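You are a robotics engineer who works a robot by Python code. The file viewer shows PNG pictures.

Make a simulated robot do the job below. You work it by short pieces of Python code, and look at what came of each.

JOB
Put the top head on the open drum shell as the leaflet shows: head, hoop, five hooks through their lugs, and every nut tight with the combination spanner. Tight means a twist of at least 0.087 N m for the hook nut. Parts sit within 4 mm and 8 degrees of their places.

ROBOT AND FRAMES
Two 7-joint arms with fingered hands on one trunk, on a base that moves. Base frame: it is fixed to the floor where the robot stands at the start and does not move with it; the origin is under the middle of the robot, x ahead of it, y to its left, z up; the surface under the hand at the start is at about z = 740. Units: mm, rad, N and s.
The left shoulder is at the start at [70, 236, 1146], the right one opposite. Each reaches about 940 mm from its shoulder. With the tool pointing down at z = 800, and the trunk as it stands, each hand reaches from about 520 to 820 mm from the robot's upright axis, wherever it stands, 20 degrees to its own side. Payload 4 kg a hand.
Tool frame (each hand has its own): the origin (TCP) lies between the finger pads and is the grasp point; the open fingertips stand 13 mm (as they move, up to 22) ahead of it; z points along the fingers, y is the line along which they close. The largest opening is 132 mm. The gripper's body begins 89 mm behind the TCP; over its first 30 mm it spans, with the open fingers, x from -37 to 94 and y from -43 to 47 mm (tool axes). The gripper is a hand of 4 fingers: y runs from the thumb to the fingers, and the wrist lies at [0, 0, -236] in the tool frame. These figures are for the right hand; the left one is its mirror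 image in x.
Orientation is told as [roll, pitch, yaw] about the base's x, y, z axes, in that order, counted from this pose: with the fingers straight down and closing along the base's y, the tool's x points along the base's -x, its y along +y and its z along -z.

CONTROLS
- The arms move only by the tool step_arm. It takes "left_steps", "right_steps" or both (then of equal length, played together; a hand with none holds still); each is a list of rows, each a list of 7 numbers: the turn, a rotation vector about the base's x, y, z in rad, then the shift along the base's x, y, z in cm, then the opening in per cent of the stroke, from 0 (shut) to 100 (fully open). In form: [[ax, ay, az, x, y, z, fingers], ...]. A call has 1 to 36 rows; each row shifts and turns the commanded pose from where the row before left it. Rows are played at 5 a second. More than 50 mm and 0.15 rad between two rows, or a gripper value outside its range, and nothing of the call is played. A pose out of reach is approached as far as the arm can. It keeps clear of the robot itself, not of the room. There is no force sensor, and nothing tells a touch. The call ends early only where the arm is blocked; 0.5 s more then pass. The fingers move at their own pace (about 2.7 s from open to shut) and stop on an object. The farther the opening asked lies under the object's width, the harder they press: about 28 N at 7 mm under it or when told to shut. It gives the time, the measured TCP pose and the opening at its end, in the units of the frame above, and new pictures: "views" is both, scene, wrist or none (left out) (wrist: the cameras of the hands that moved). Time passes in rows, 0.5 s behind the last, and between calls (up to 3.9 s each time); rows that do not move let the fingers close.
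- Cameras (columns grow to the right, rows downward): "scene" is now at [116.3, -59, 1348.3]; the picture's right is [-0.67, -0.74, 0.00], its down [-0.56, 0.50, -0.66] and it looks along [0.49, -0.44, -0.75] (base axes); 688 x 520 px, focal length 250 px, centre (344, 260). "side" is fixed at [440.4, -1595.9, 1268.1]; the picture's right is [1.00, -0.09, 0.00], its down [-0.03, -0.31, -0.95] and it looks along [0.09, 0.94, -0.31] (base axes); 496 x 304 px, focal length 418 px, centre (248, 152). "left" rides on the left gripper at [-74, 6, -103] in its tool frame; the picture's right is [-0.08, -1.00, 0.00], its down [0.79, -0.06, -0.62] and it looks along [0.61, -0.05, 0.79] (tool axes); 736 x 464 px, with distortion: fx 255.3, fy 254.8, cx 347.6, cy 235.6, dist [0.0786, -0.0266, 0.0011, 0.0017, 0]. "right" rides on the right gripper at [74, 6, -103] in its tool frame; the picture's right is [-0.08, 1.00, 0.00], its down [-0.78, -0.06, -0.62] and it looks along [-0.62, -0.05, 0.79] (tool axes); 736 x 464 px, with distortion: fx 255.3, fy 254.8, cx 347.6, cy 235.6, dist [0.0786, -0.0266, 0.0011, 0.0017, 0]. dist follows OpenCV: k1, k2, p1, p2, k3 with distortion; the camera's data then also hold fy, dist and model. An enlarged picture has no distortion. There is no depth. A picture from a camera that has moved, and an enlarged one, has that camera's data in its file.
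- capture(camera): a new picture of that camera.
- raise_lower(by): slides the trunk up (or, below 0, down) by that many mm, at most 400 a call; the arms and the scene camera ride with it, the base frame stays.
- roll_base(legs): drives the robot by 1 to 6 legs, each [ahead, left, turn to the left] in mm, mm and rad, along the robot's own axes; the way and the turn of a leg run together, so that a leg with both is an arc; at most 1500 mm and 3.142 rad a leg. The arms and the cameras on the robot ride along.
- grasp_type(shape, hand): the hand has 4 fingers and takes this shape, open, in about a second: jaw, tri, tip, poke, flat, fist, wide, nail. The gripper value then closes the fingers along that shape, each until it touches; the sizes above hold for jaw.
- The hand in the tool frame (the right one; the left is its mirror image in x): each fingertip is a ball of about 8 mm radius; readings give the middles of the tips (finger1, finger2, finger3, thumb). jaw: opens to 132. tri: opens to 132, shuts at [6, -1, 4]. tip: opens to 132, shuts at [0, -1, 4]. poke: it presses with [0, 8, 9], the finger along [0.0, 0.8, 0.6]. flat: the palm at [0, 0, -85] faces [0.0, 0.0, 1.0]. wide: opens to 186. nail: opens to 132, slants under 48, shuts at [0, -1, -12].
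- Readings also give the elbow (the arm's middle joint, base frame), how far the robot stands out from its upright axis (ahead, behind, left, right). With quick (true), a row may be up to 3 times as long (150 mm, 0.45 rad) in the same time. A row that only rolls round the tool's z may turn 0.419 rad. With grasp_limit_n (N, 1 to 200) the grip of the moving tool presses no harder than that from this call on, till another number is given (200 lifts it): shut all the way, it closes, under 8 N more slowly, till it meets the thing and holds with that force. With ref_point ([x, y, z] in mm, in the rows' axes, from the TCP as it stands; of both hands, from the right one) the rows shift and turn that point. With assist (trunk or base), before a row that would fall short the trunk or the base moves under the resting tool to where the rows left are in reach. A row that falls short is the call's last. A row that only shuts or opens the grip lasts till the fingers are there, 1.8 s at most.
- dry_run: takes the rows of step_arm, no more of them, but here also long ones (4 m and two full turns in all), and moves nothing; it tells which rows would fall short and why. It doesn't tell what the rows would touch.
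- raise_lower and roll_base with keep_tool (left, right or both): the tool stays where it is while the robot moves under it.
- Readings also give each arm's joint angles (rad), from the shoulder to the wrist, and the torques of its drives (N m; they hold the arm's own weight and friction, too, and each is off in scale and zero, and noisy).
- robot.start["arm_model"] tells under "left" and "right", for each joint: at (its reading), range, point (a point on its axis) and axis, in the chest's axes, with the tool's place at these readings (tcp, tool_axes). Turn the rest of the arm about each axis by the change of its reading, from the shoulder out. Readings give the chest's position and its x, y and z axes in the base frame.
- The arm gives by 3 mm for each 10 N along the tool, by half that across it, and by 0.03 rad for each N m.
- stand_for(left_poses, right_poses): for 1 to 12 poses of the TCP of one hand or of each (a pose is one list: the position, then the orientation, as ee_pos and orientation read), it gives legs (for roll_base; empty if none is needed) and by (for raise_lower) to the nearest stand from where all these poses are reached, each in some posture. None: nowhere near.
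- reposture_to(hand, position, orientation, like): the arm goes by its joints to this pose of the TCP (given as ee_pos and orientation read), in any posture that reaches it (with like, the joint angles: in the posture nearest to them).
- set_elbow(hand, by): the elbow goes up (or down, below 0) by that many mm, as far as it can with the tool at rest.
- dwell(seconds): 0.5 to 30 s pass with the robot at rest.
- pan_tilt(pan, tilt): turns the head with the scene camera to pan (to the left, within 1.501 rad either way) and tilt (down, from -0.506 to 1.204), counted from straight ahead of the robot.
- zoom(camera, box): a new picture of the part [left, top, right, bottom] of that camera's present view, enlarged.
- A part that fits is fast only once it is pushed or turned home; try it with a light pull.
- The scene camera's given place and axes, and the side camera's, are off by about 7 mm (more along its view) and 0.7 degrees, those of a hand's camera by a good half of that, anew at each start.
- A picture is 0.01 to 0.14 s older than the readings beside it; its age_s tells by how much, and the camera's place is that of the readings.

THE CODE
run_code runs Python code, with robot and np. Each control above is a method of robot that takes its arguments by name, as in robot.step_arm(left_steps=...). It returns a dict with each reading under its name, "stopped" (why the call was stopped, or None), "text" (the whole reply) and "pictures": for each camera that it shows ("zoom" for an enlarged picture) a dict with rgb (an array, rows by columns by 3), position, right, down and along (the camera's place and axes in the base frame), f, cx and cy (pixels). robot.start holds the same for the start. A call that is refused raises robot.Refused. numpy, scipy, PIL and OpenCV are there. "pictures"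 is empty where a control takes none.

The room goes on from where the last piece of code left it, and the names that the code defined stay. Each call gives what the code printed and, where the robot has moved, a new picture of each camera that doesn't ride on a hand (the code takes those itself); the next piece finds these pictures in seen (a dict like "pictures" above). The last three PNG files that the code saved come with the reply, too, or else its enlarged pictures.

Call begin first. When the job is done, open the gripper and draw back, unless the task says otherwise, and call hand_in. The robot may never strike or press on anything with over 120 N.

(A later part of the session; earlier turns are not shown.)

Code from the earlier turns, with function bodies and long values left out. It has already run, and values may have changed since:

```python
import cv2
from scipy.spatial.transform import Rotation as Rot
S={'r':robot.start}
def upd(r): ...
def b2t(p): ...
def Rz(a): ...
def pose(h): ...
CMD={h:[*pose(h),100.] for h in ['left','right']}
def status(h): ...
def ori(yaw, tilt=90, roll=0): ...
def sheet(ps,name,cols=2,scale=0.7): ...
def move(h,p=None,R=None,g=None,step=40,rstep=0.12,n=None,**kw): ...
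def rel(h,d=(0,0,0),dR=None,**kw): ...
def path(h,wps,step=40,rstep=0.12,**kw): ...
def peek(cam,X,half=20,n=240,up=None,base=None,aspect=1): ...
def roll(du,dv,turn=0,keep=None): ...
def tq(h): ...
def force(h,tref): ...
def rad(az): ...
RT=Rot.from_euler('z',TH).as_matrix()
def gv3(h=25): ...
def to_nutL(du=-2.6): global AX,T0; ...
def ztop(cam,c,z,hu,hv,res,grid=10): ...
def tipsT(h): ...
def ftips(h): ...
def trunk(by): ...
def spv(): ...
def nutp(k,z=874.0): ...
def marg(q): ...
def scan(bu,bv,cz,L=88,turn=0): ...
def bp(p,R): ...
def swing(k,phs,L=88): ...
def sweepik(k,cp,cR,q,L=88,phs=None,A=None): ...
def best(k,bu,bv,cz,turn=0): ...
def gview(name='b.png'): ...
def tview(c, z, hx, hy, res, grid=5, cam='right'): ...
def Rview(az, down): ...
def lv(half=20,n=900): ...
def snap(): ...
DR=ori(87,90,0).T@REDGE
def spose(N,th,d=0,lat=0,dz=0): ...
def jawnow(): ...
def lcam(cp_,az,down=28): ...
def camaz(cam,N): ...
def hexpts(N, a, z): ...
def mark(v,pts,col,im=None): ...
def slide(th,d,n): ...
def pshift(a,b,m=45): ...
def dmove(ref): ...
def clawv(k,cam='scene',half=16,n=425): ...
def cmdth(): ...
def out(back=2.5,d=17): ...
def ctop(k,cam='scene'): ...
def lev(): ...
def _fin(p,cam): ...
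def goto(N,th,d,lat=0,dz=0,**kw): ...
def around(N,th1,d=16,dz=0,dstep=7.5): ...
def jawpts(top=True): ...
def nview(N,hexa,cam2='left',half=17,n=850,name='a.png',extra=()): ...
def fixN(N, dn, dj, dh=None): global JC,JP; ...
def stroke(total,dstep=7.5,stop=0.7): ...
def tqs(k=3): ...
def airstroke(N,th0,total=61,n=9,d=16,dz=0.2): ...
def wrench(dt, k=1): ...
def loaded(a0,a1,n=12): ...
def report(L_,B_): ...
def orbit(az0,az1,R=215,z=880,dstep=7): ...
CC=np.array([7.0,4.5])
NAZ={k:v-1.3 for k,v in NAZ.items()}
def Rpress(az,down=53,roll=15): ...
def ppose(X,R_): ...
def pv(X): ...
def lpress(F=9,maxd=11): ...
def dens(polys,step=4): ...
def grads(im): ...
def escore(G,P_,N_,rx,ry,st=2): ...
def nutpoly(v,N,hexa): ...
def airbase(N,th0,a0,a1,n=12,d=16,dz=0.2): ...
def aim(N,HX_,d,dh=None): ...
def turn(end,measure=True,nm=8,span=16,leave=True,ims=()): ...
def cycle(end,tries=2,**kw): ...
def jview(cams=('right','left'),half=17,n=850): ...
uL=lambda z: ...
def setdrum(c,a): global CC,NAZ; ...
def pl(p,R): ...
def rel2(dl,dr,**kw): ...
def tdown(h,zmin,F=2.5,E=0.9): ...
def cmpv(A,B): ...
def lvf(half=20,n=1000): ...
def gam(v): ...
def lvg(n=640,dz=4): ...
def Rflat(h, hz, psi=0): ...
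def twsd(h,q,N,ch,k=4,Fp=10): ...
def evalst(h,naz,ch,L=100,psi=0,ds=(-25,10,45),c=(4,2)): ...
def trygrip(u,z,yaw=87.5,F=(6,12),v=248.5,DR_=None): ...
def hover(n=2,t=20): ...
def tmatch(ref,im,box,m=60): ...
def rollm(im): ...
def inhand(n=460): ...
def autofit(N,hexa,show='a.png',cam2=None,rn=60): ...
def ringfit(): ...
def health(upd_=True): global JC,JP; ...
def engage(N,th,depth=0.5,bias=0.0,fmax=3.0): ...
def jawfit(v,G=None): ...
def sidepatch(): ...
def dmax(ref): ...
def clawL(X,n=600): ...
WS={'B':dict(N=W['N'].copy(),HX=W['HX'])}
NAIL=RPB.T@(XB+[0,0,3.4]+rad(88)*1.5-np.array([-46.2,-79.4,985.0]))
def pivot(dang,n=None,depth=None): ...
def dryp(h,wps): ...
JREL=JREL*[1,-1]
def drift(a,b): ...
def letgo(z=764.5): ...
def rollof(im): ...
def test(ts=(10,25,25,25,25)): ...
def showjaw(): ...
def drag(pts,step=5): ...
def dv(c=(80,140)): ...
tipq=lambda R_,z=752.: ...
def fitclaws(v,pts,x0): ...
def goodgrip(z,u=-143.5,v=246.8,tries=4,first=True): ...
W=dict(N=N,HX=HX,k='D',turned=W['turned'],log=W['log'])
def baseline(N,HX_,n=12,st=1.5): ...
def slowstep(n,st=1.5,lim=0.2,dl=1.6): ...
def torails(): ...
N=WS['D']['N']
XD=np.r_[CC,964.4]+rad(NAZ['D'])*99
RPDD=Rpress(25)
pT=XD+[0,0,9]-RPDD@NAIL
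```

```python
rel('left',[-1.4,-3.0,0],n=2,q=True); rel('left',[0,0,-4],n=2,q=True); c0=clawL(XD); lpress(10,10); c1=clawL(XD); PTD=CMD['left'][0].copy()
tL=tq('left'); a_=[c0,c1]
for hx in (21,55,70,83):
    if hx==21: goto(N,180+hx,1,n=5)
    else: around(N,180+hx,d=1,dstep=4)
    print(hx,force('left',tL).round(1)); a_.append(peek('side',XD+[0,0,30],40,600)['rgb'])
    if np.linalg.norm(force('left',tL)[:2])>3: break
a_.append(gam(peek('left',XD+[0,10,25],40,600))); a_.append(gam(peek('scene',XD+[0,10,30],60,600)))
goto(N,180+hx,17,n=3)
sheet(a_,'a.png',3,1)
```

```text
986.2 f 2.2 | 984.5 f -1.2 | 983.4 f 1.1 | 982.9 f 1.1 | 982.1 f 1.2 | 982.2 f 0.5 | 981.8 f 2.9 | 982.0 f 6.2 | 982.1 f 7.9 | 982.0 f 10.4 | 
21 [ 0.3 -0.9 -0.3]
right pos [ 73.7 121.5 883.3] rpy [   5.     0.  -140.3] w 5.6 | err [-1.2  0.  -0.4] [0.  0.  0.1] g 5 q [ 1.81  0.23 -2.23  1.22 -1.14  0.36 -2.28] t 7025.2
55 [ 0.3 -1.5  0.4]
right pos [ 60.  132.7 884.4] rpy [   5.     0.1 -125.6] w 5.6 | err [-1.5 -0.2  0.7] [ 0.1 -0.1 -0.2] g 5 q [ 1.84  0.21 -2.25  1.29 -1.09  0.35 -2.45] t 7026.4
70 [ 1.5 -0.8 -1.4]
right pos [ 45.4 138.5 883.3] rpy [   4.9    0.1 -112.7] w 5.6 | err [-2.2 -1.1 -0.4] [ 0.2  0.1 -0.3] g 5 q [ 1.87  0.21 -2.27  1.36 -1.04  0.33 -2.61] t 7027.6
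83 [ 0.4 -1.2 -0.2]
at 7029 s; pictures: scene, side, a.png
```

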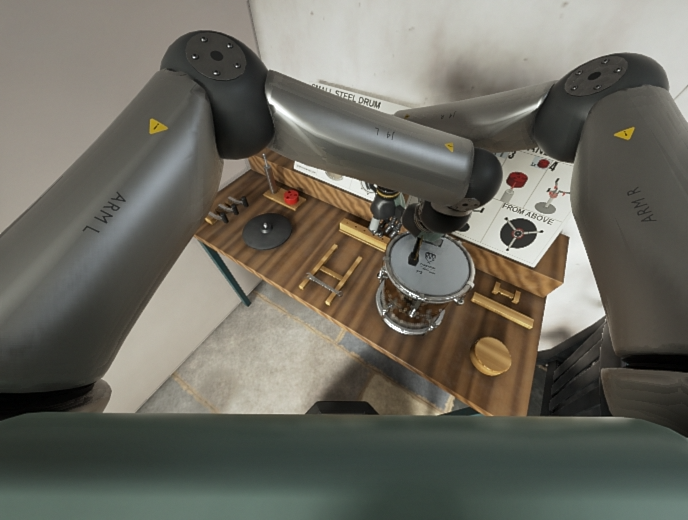

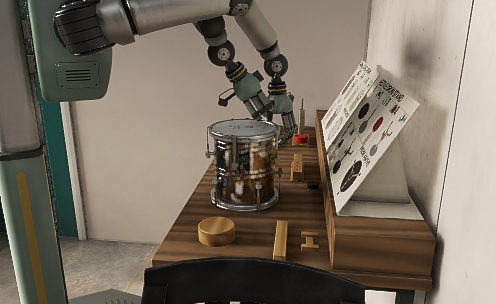

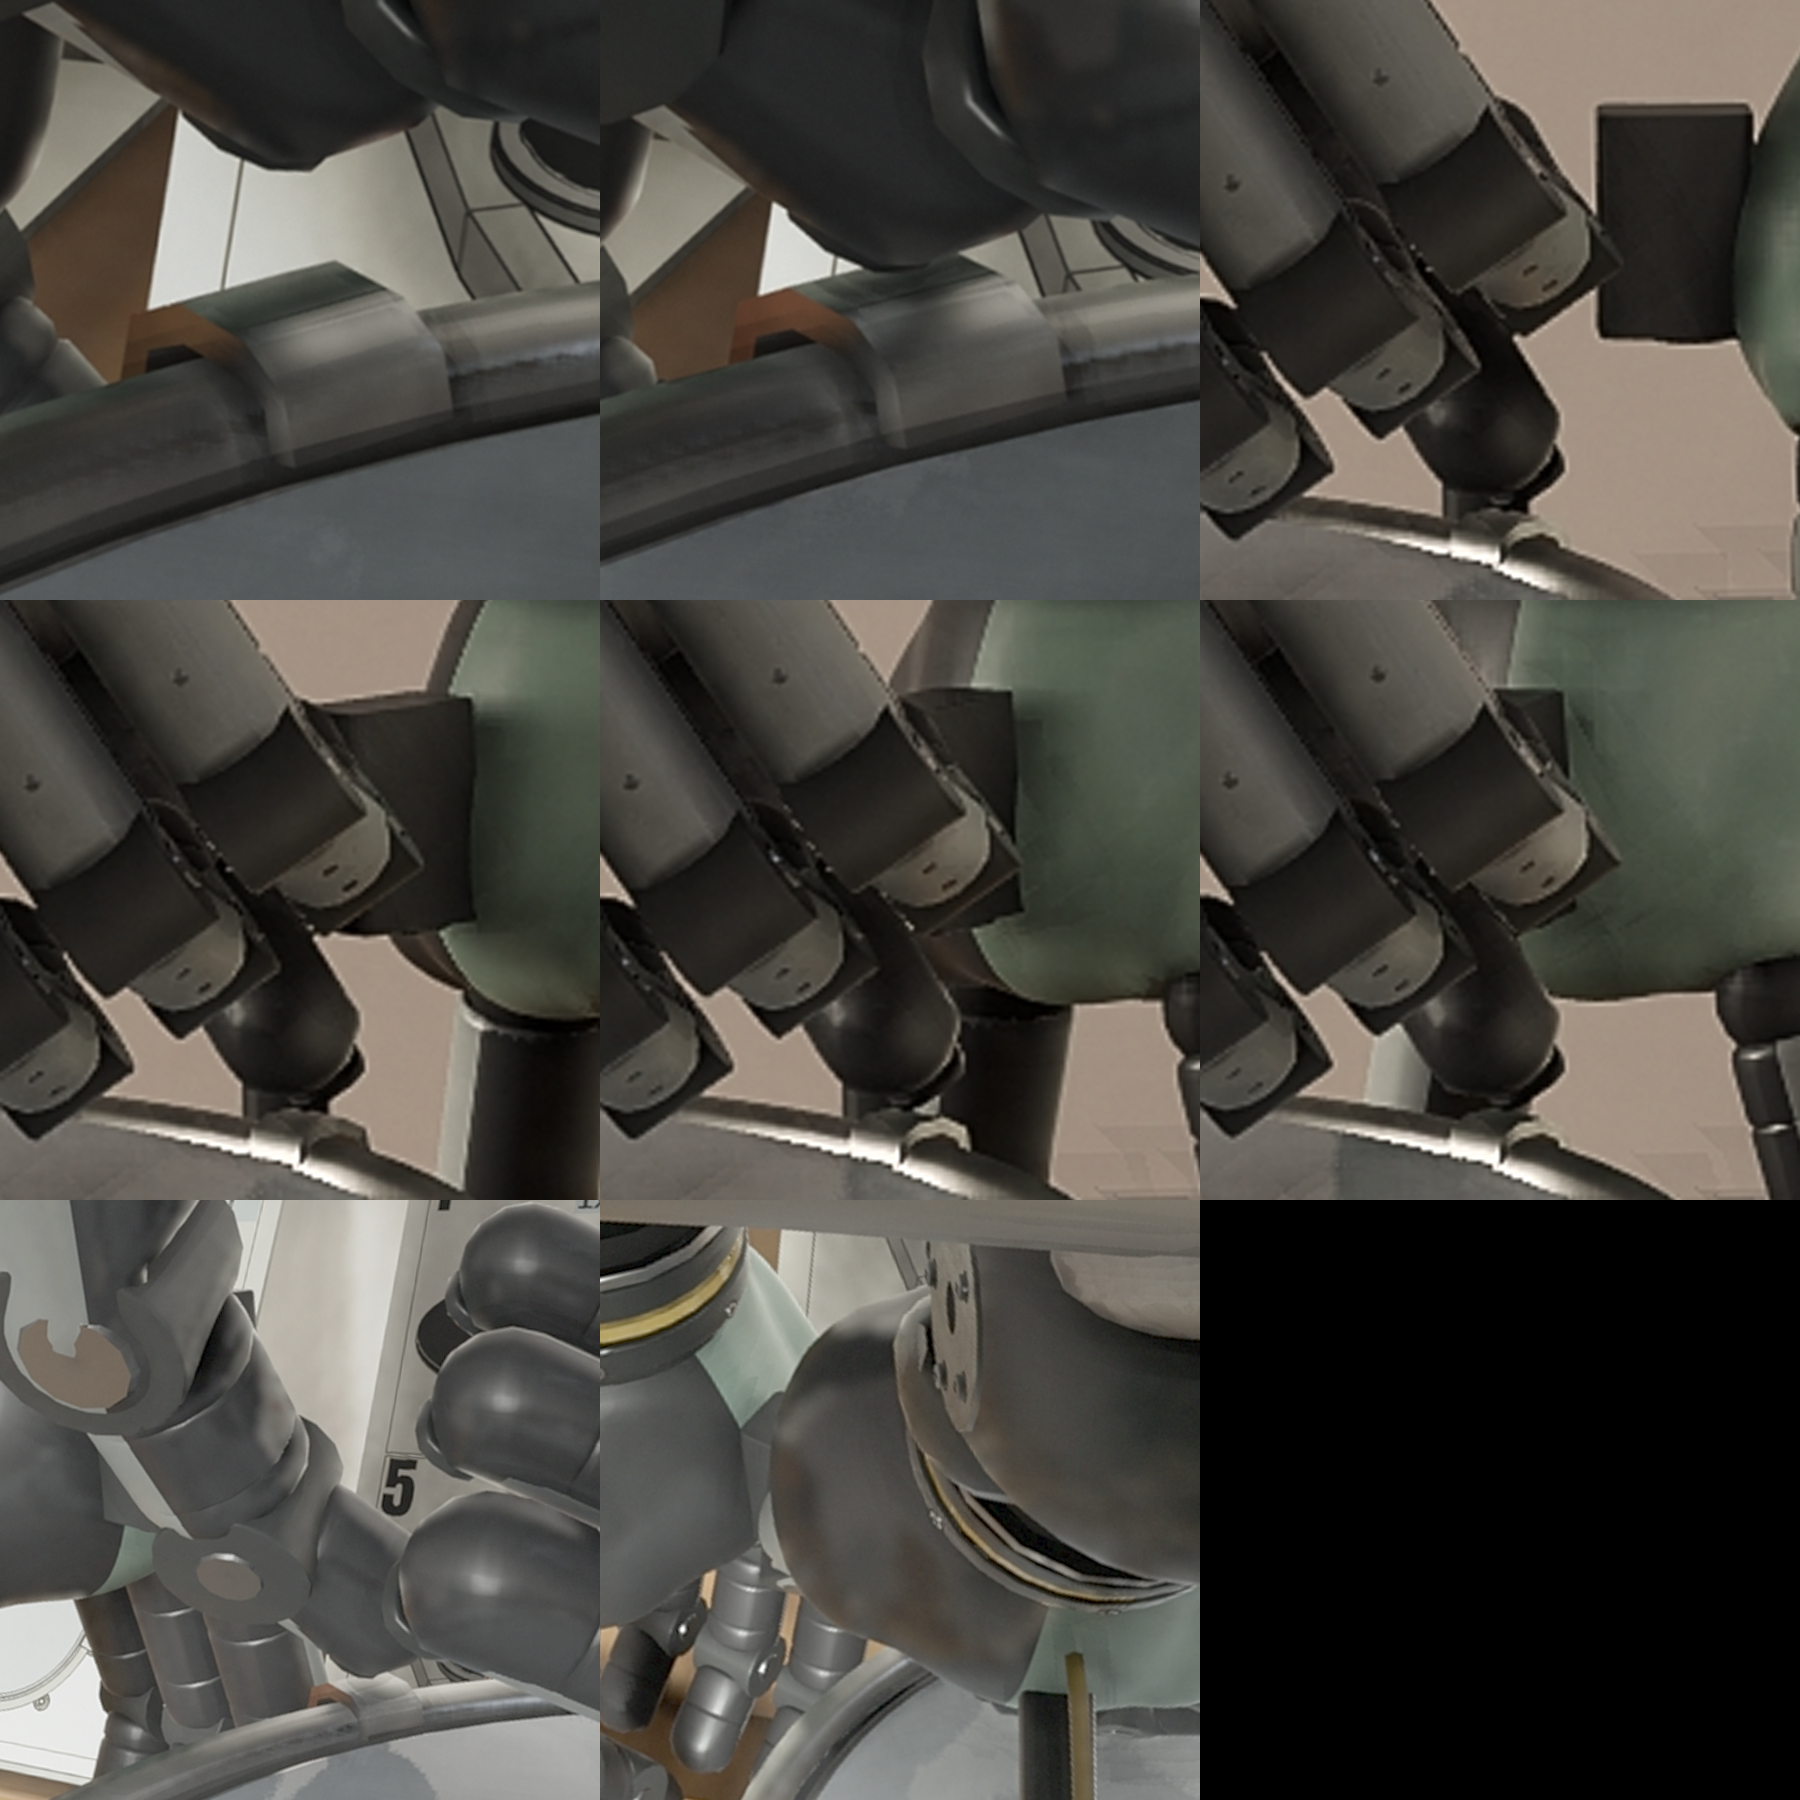

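```python
rel('left',[0,0,10],n=3,q=True); rel('left',-50*RPDD[:,2],n=3,q=True)
path('left',[([-30,200,1060],Rpress(-10),None,None),([-70,370,1010],Rpress(-50),None,None)])
c2=ctop('D')
print(dryp('right',[([40,210,880],ori(200,90,0)@DR),([0,250,880],ori(150,90,0)@DR),([-100,250,860],ori(95,90,0)@DR),([-143,247,764],ori(90,90,0)@DR)]))
sheet([c2,ctop('E')],'a.png',2,1)
```

```text
left pos [ -70.7  372.7 1009. ] rpy [-11.1  35.8 111.6] w 0.0 | err [-0.7  2.7 -1. ] [-0.2 -0.1  0.2] g 100 q [ 1.98  0.65 -2.19  1.48 -0.58  0.66 -0.57] t 7034.4
every row is in reach
at 7034 s; pictures: scene, side, a.png
```

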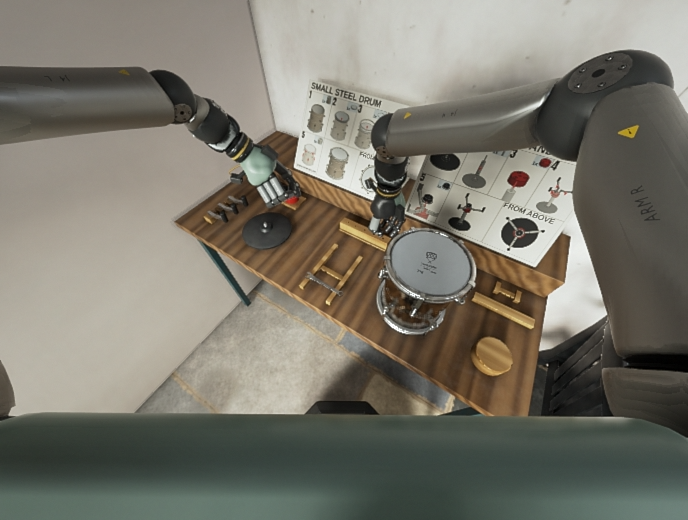

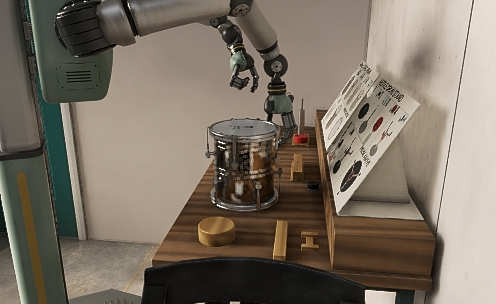

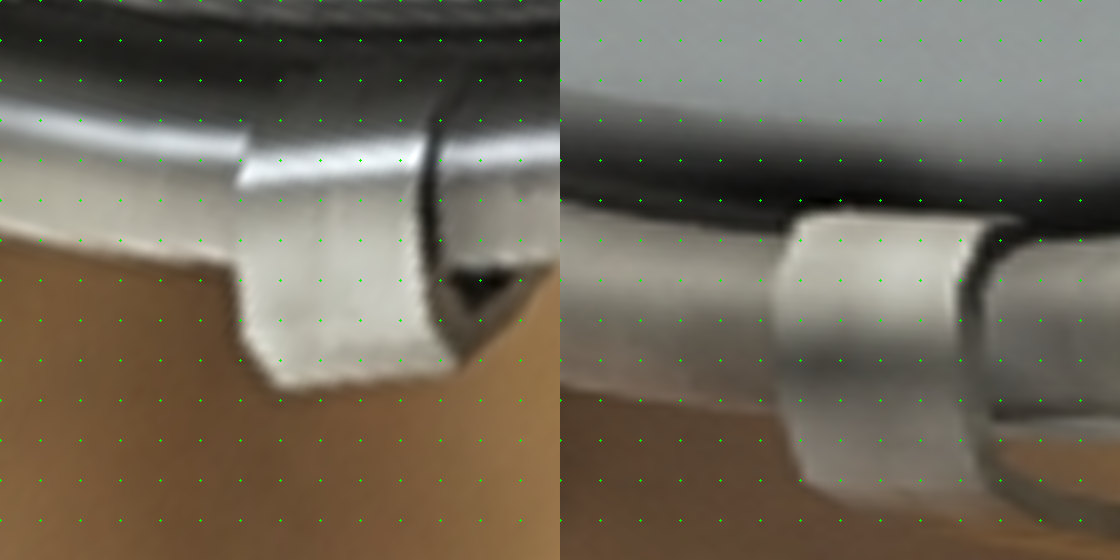

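```python
path('right',[([40,210,880],ori(200,90,0)@DR,None,None),([0,250,880],ori(150,90,0)@DR,None,None),([-100,250,860],ori(95,90,0)@DR,30,None),([-143,248,800],ori(90,90,0)@DR,30,None)],step=35)
vt=ztop('right',[-140,255],759,30,90,0.15); sheet([vt],'b.png',1,1)
```

```text
right pos [-143.7  248.3  800. ] rpy [ 5.2  0.  90. ] w 38.4 | err [-0.7  0.3  0. ] [ 0.   0.2 -0. ] g 30 q [ 1.53 -0.02 -1.92  1.24 -1.2   0.16  0.27] t 7040.8
at 7041 s; pictures: scene, side, b.png
```

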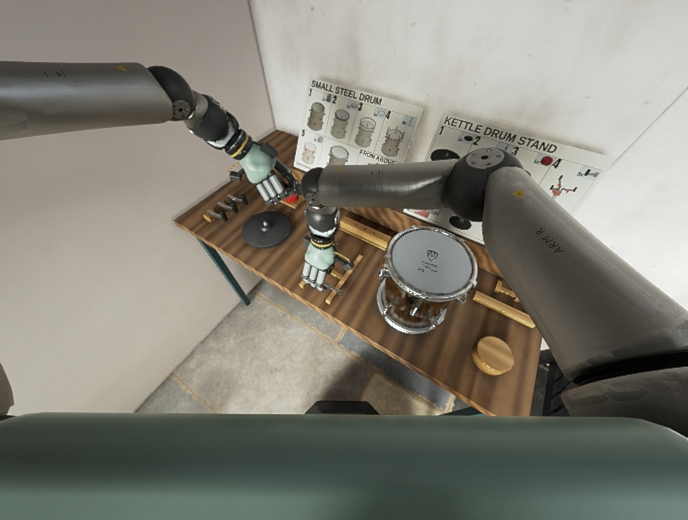

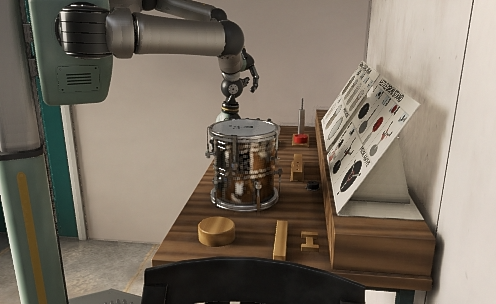

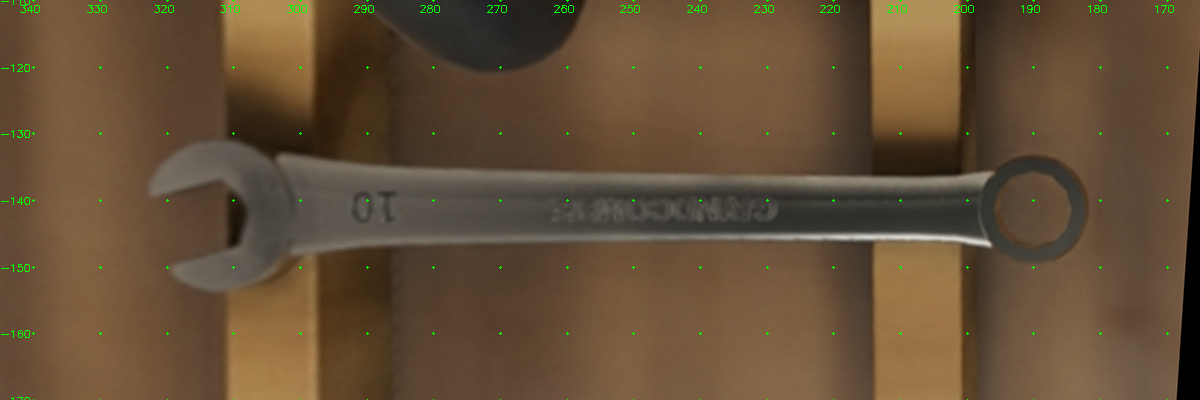

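```python
lvg_=lvg
def lvg(n=640,dz=4): return np.zeros((8,8,3),np.uint8)
JC=np.array([67.0,1.8,-5.0]); JP=JREL+JC[:2]
im,ZG=goodgrip(762.8,u=-140.8,v=245.8,tries=5,first=False); status('right')
im,v=showjaw(); p_,yw=lev(); sheet([im,peek('right',p_+Rz(yw)@[10,0,-5],45,850)],'a.png',2,1)
```

```text
6 7.3 [758.9 758.8 758.6 757.7]
12 7.2 [758.7 758.7 758.8 758.2]
GRIP slip -1.1 (r 132 s 1.24) JC [66.6  4.6 -5.5] roll 0.3 (s 0.67) w 7.0
z 762.8
6 5.4 [758.6 759.4 758.3 758.3]
12 5.0 [758.5 759.3 758.2 758.2]
GRIP slip -0.6 (r 132 s 1.26) JC [67.1  3.3 -5.1] roll -0.7 (s 0.92) w 5.0
z 762.56
6 6.5 [758.7 757.6 758.4 758.7]
12 6.6 [758.5 758.3 758.2 757.6]
GRIP slip -1.5 (r 132 s 1.20) JC [66.3  2.9 -4.4] roll -0.7 (s 0.95) w 6.6
z 762.49
6 7.1 [759.3 760.4 759.3 758.2]
12 7.1 [759.7 760.5 759.5 759.7]
GRIP slip -1.2 (r 132 s 1.23) JC [66.6  3.3 -6. ] roll -1.0 (s 0.94) w 7.1
z 762.75
6 6.2 [758.  757.8 757.2 757.4]
12 5.8 [757.8 757.7 757.1 758.1]
GRIP slip -1.4 (r 132 s 1.20) JC [66.4  1.3 -5. ] roll -0.7 (s 0.96) w 5.8
z 762.32
NO GOOD GRIP
right pos [-142.1  245.7  772.5] rpy [ 5.2  0.  90. ] w 5.8 | err [-1.3 -0.1  0.2] [0.  0.2 0.3] g 0 q [ 1.49 -0.04 -1.95  1.19 -1.17  0.14  0.25] t 7088.0
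(0, 0) 1.19 0.25 roll -0.5
at 7088 s; pictures: scene, side, a.png
```

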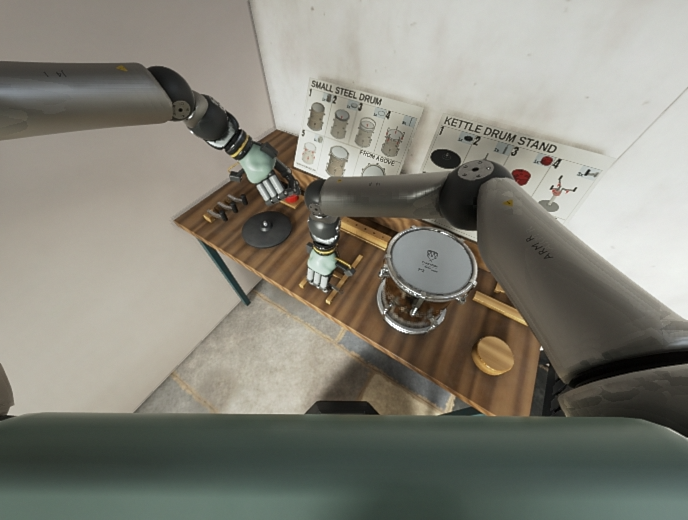

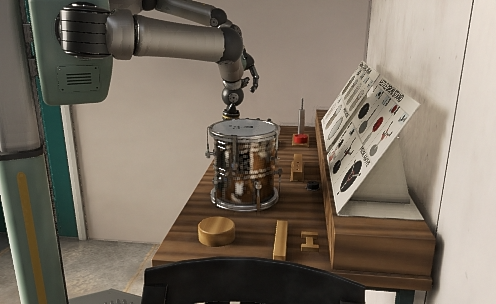

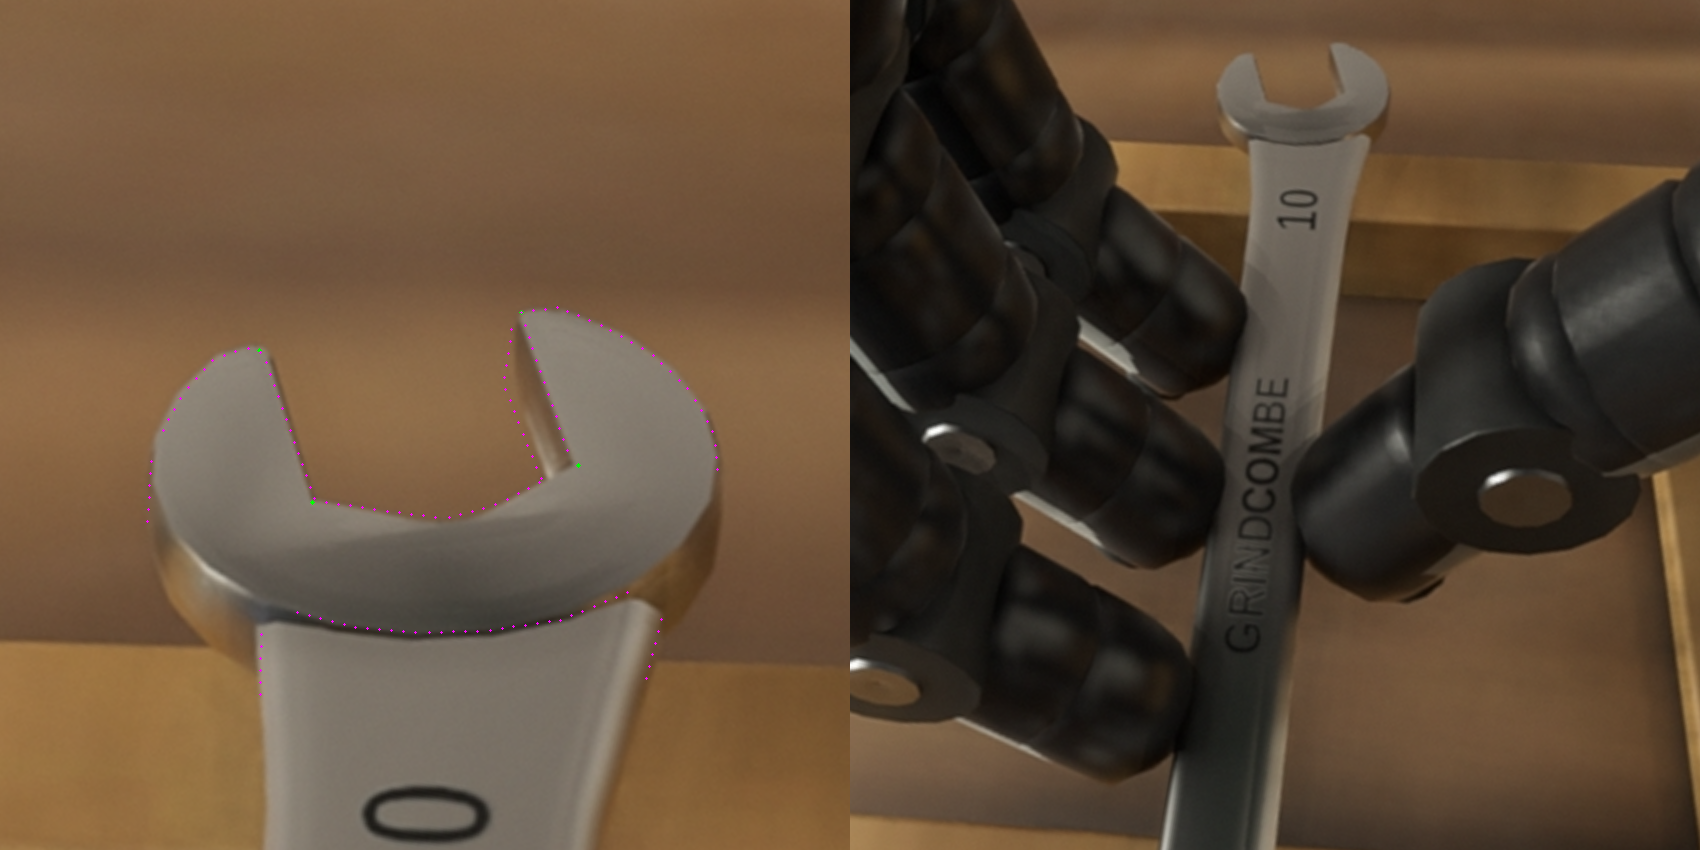

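```python
rel('right',[10,0,50],n=2,q=True)
N=WS['D']['N'].copy(); N[2]=877.0
path('right',[([-70,255,880],ori(100,90,0)@DR,None,None),([10,250,880],ori(150,90,0)@DR,None,None),([80,200,882],ori(200,90,0)@DR,None,None),(*spose(N,230,22),None,None)],step=35)
move('left',[-50,280,1030],Rpress(-40))
health(); W=dict(N=N,HX=80.,k='D',turned=W['turned'],log=W['log']); CAM2='left'
f=autofit(N,20.); N_=fixN(N,f['dn'],f['dj']); goto(N_,230,16,n=2); f=autofit(N_,20.); N_=fixN(N_,f['dn'],f['dj'])
ims=nview(N_,20.,cam2='left',n=700,name=None); sheet([cv2.resize(f['im'],(700,700)),ims[1]],'a.png',2,1)
```

```text
right pos [ 91.6 131.5 879.7] rpy [   4.9    0.2 -145.2] w 5.8 | err [-1.1  0.  -2.3] [ 0.2 -0.1  0.2] g 0 q [ 1.81  0.18 -2.26  1.1  -1.15  0.43 -2.25] t 7093.8
left pos [ -50.7  282.7 1028.6] rpy [-11.   35.2 121.6] w 0.0 | err [-0.7  2.7 -1.4] [0.2 0.2 0.1] g 100 q [ 1.99  0.61 -2.07  1.71 -0.6   0.36 -0.24] t 7095.0
GRIP slip -1.4 (r 132 s 1.26) JC [66.4  1.2 -5.3] roll -1.3 (s 0.65) w 5.8
fit jaw (0, 0) 0.92/0.33 roll -1.5 nut (-24, 40) 1.40/0.37 da 0
dN [2.8 1.  0. ] dJ [ 0. -0.  0.] JC [66.4  1.2 -5.3] -> jaw rel nut [-19.4  -1.6  -0.3]
fit jaw (18, -24) 0.88/0.32 roll -2.0 nut (-2, 20) 1.12/0.41 da 0
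dN [1.1 0.8 0. ] dJ [ 0.  -0.7  1.2] JC [66.4  0.5 -4.2] -> jaw rel nut [-14.8  -1.    1.2]
jaw rel nut: along -14.8 lat -1.0 dz 1.2  jaw az 50.0 hex 20.0
at 7097 s; pictures: scene, side, a.png
```

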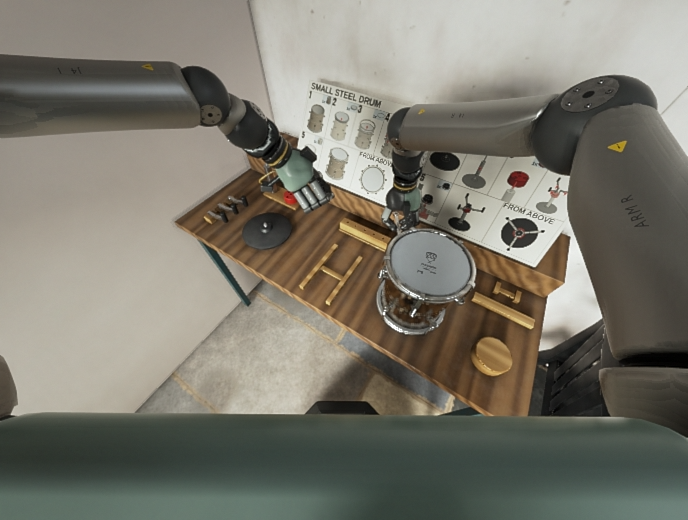

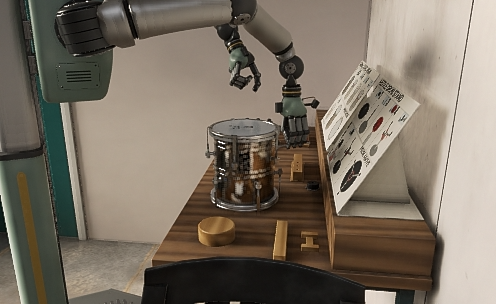

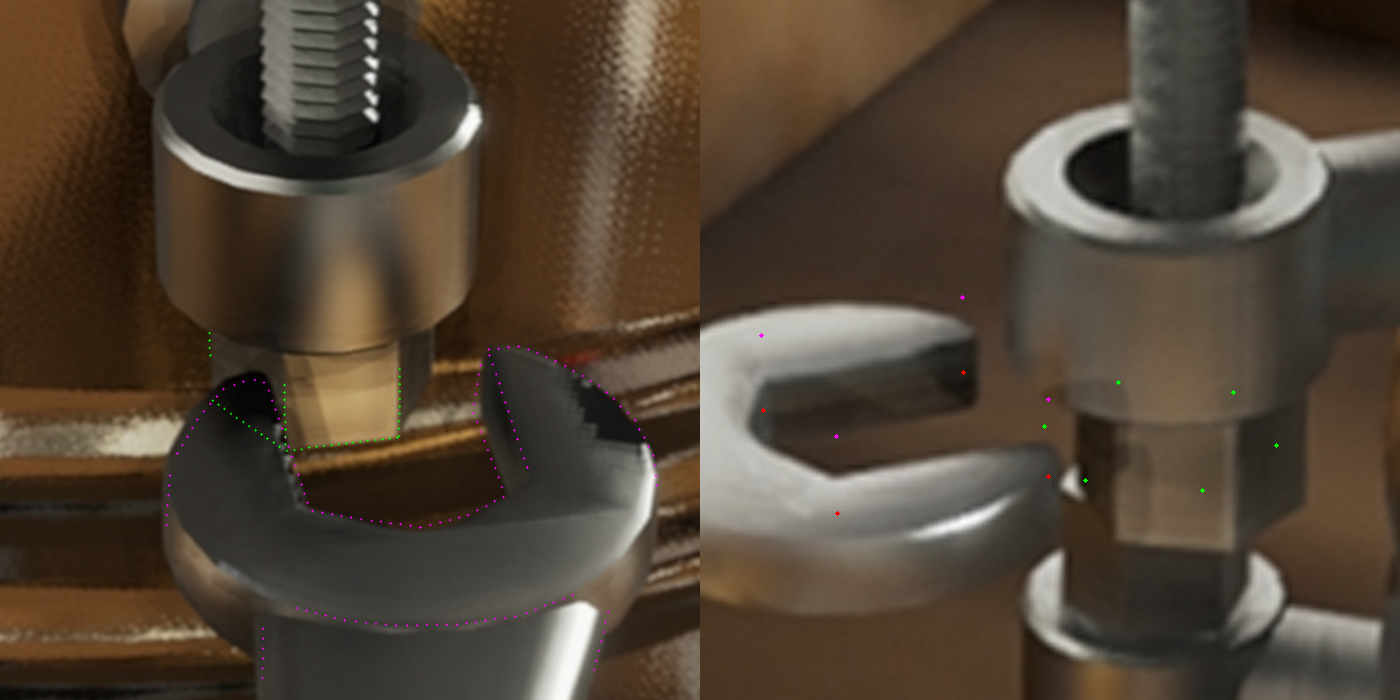

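```python
around(N_,260,d=17); N_,f,ok=aim(N_,80,15,dh=-1.0); N_,f,ok=aim(N_,80,13); W['N']=N_
im0=cv2.resize(f['im'],(560,560)); a_=[im0]
if ok and engage(N_,260):
    R0_=ringfit()[0]; a_.append(peek('right',N_+[3,8,0],18,560)['rgb'])
    for i in range(6):
        pivot(-3,n=1); rf=ringfit(); print(-3*(i+1),(rf[0]-R0_).round(1),S['r']['right_grip_width'])
        if i in(1,3,5): a_.append(ctop('D'))
        if abs((rf[0]-R0_)[1])>1.8: break
sheet(a_,'a.png',3,1)
```

```text
right pos [ 56.8 155.2 880.7] rpy [   5.    -0.2 -115.2] w 6.6 | err [-2.8  0.6 -0.5] [-0.2  0.   0.2] g 0 q [ 1.83  0.16 -2.25  1.24 -1.08  0.36 -2.62] t 7097.7
fit jaw (-30, 16) 0.95/0.32 roll -2.2 nut (10, 10) 1.34/0.31 da 0
dN [-1.  -1.5 -1.8] dJ [ 0.   1.2 -0.8] JC [66.4  1.6 -5. ] -> jaw rel nut [-16.4   1.9   1. ]
fit jaw (2, 6) 1.02/0.34 roll -2.0 nut (-10, 4) 1.31/0.29 da 0
dN [0.5 0.1 0. ] dJ [-0.  -0.1 -0.3] JC [66.4  1.6 -5.3] -> jaw rel nut [-12.8  -0.5  -0.3]
sight -11.3 halfway: push 0.1 side -0.0 drum 0.0
in: push -0.0 side -0.2 drum 0.0
-3 [ 1.5 -2.3] 0.0
at 7117 s; pictures: scene, side, a.png
```

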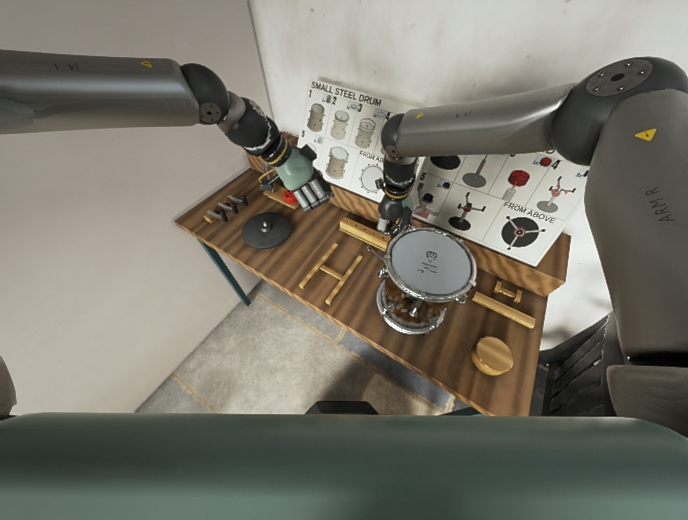

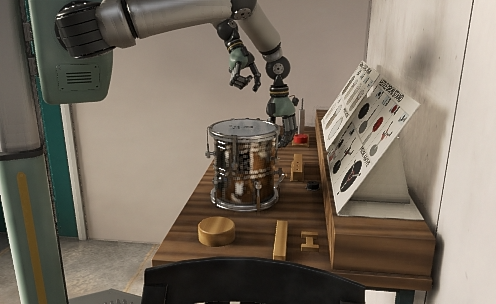

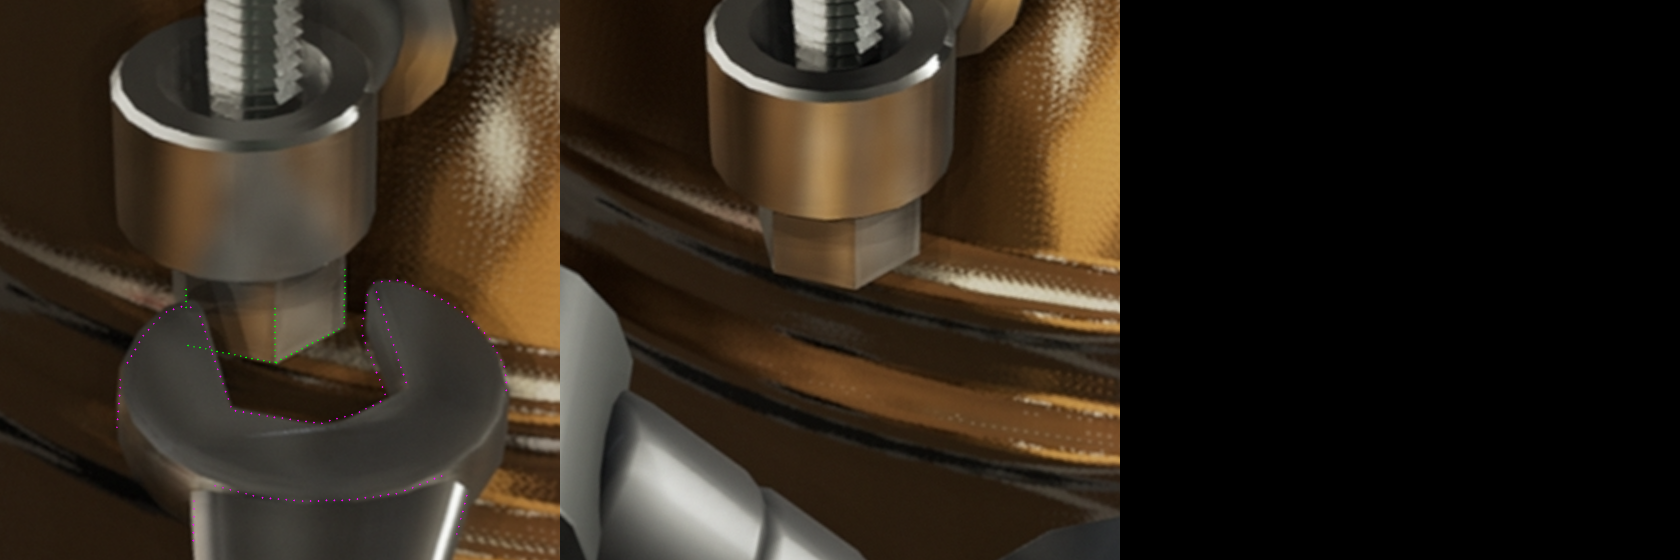

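```python
rel('right',[10,25,0],n=2,q=True); move('right',g=50,n=5,q=True); upd(robot.dwell(seconds=1))
sheet([peek('side',[70,130,770],130,700),peek('left',[70,140,750],130,700),peek('right',[60,140,745],110,700),peek('scene',[60,140,750],130,700)],'a.png',2,1)
print({h:[np.round(j['range'],2) for j in robot.start['arm_model'][h]['joints']] if 'joints' in robot.start['arm_model'][h] else robot.start['arm_model'][h].keys() for h in ['left','right']})
```

```text
{'left': dict_keys(['at', 'range', 'point', 'axis', 'slides', 'tcp', 'tool_axes']), 'right': dict_keys(['at', 'range', 'point', 'axis', 'slides', 'tcp', 'tool_axes'])}
at 7124 s; pictures: scene, side, a.png
```

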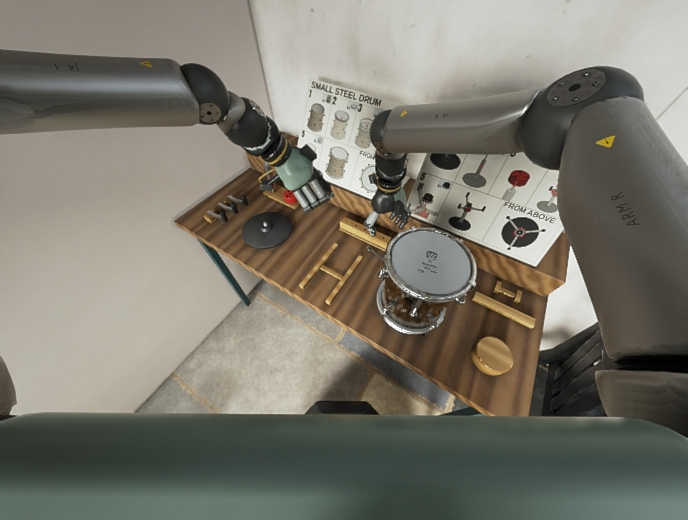

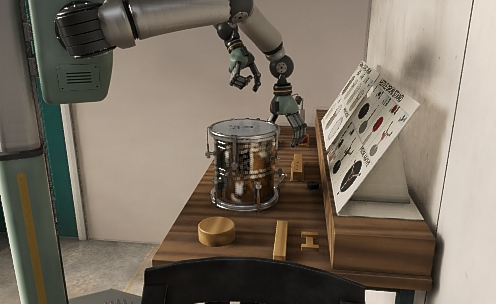

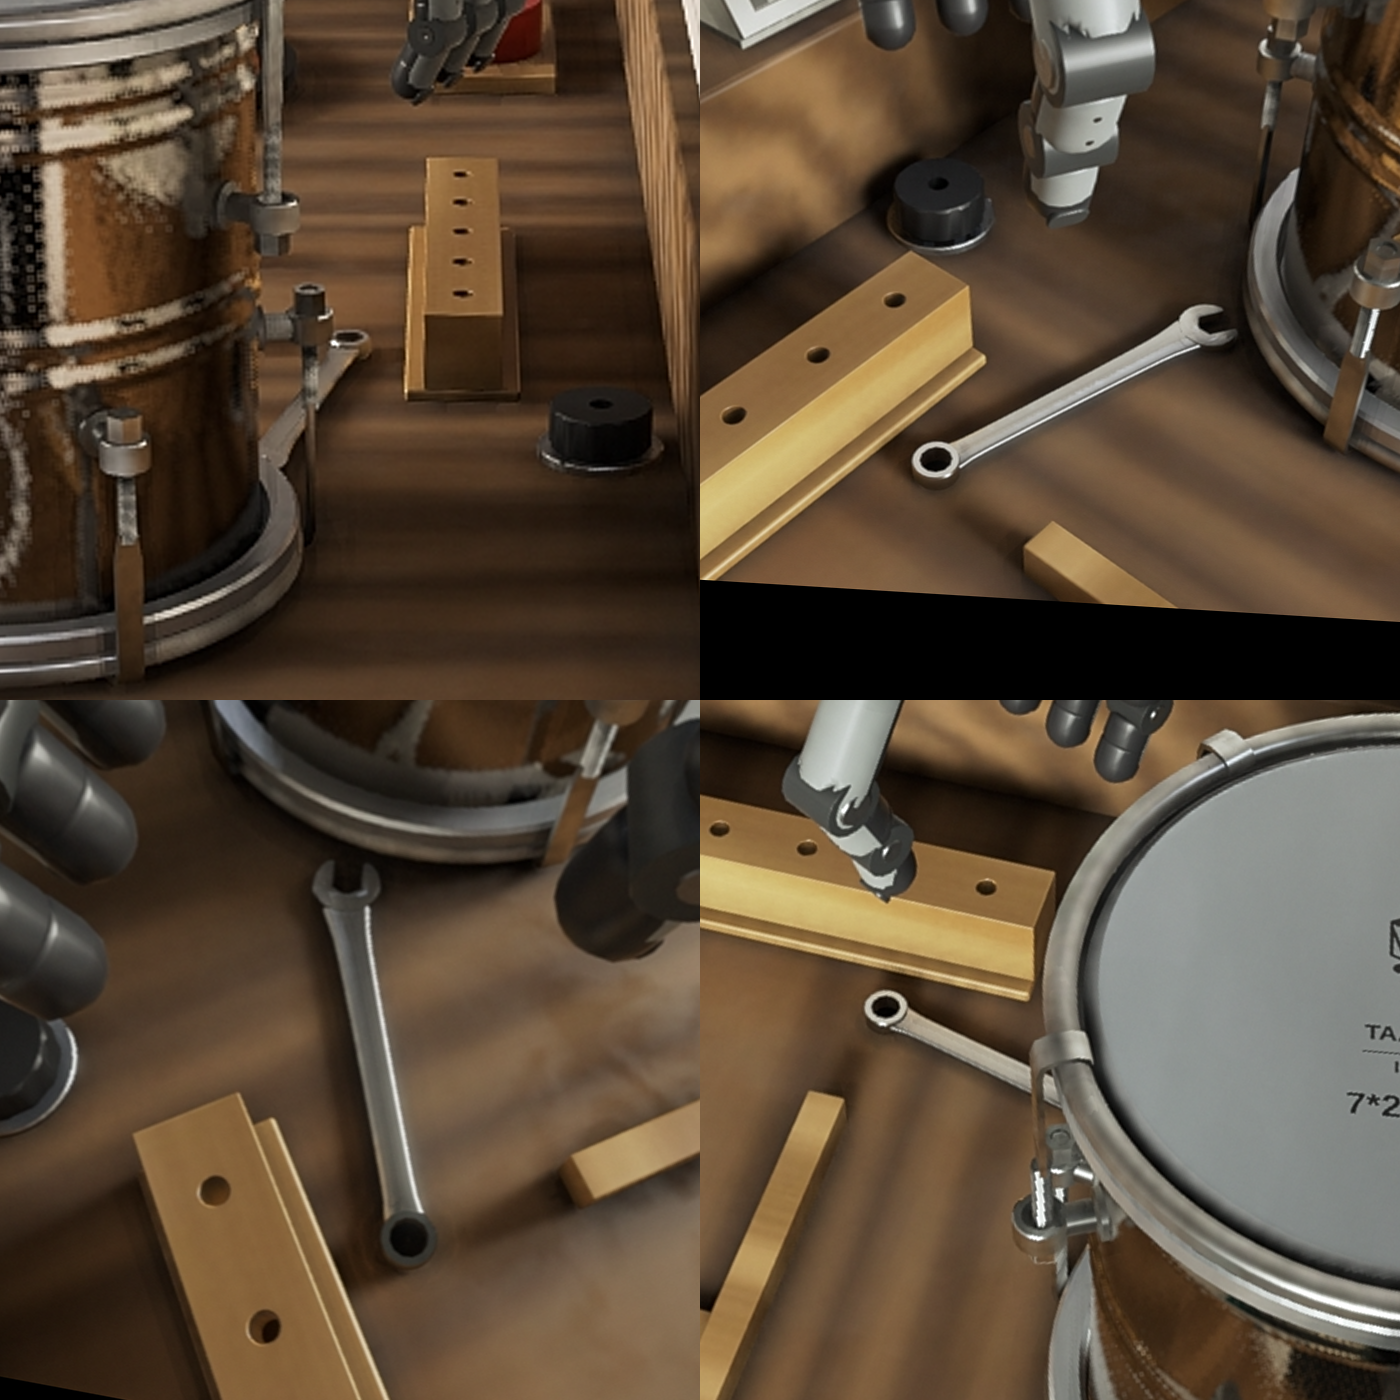

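```python
print(np.round(robot.start['arm_model']['left']['range'],2).tolist()); print(np.round(robot.start['arm_model']['right']['range'],2).tolist())
def bpose(p,R):
    pb=RT@np.array(p,float)+(np.array(S['r']['right_ee_pos'])-RT@pose('right')[0]); return [float(x) for x in (*pb,*Rot.from_matrix(RT@R@np.diag([-1.,1,-1])).as_euler('xyz'))]
print(np.round(bpose(*pose('right')),3),S['r']['right_ee_pos'],S['r']['right_orientation'])
def Rflat(hand,h,t):
    x_=rad(h)*(1 if hand=='right' else -1); z_=-rad(h+t); return np.c_[x_,np.cross(z_,x_),z_]
def standq(hand,k,t,phis=(-30,0,30)):
    ps=[bpose(nutp(k,875)+rad(NAZ[k]+ph)*d_,Rflat(hand,NAZ[k]+ph,t)) for ph in phis for d_ in (83,100)]
    r=robot.stand_for(**{hand+'_poses':ps}); return r.get('legs'),r.get('by'),r['text'][:160]
for hand in ('left','right'):
    for k,t in (('D',90),('E',90),('A',90),('A',-90),('B',-90),('C',-90)): print(hand,k,t,standq(hand,k,t)[:2])
```

```text
[[-1.15, 2.97], [-0.4, 2.57], [-2.57, 2.57], [0.03, 2.51], [-1.47, 1.47], [-2.01, 2.01], [-3.0, 3.0]]
[[-1.15, 2.97], [-0.4, 2.57], [-2.57, 2.57], [0.03, 2.51], [-1.47, 1.47], [-2.01, 2.01], [-3.0, 3.0]]
[ 690.9   -304.3    880.9      0.091    0.001   -2.292] [690.9, -304.3, 880.9] [0.091, 0.001, -2.292]
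left D 90 ([[150.0, -75.0, 0.0]], -200.0)
left E 90 ([[-75.0, -150.0, 0.0]], 0.0)
left A 90 ([[-150.0, -75.0, 0.0], [0.0, 0.0, -1.047]], -600.0)
left A -90 ([], -100.0)
left B -90 ([[-75.0, -75.0, 0.0], [0.0, 0.0, -0.262]], -100.0)
left C -90 ([[0.0, 0.0, -1.571]], -300.0)
right D 90 ([[0.0, 0.0, 1.047]], -100.0)
right E 90 ([[0.0, 150.0, 0.0]], 0.0)
right A 90 ([], 0.0)
right A -90 ([[75.0, 450.0, 0.0]], 0.0)
right B -90 ([[-75.0, 75.0, 0.0]], -100.0)
right C -90 ([], -200.0)
at 7124 s; pictures: scene, side
```

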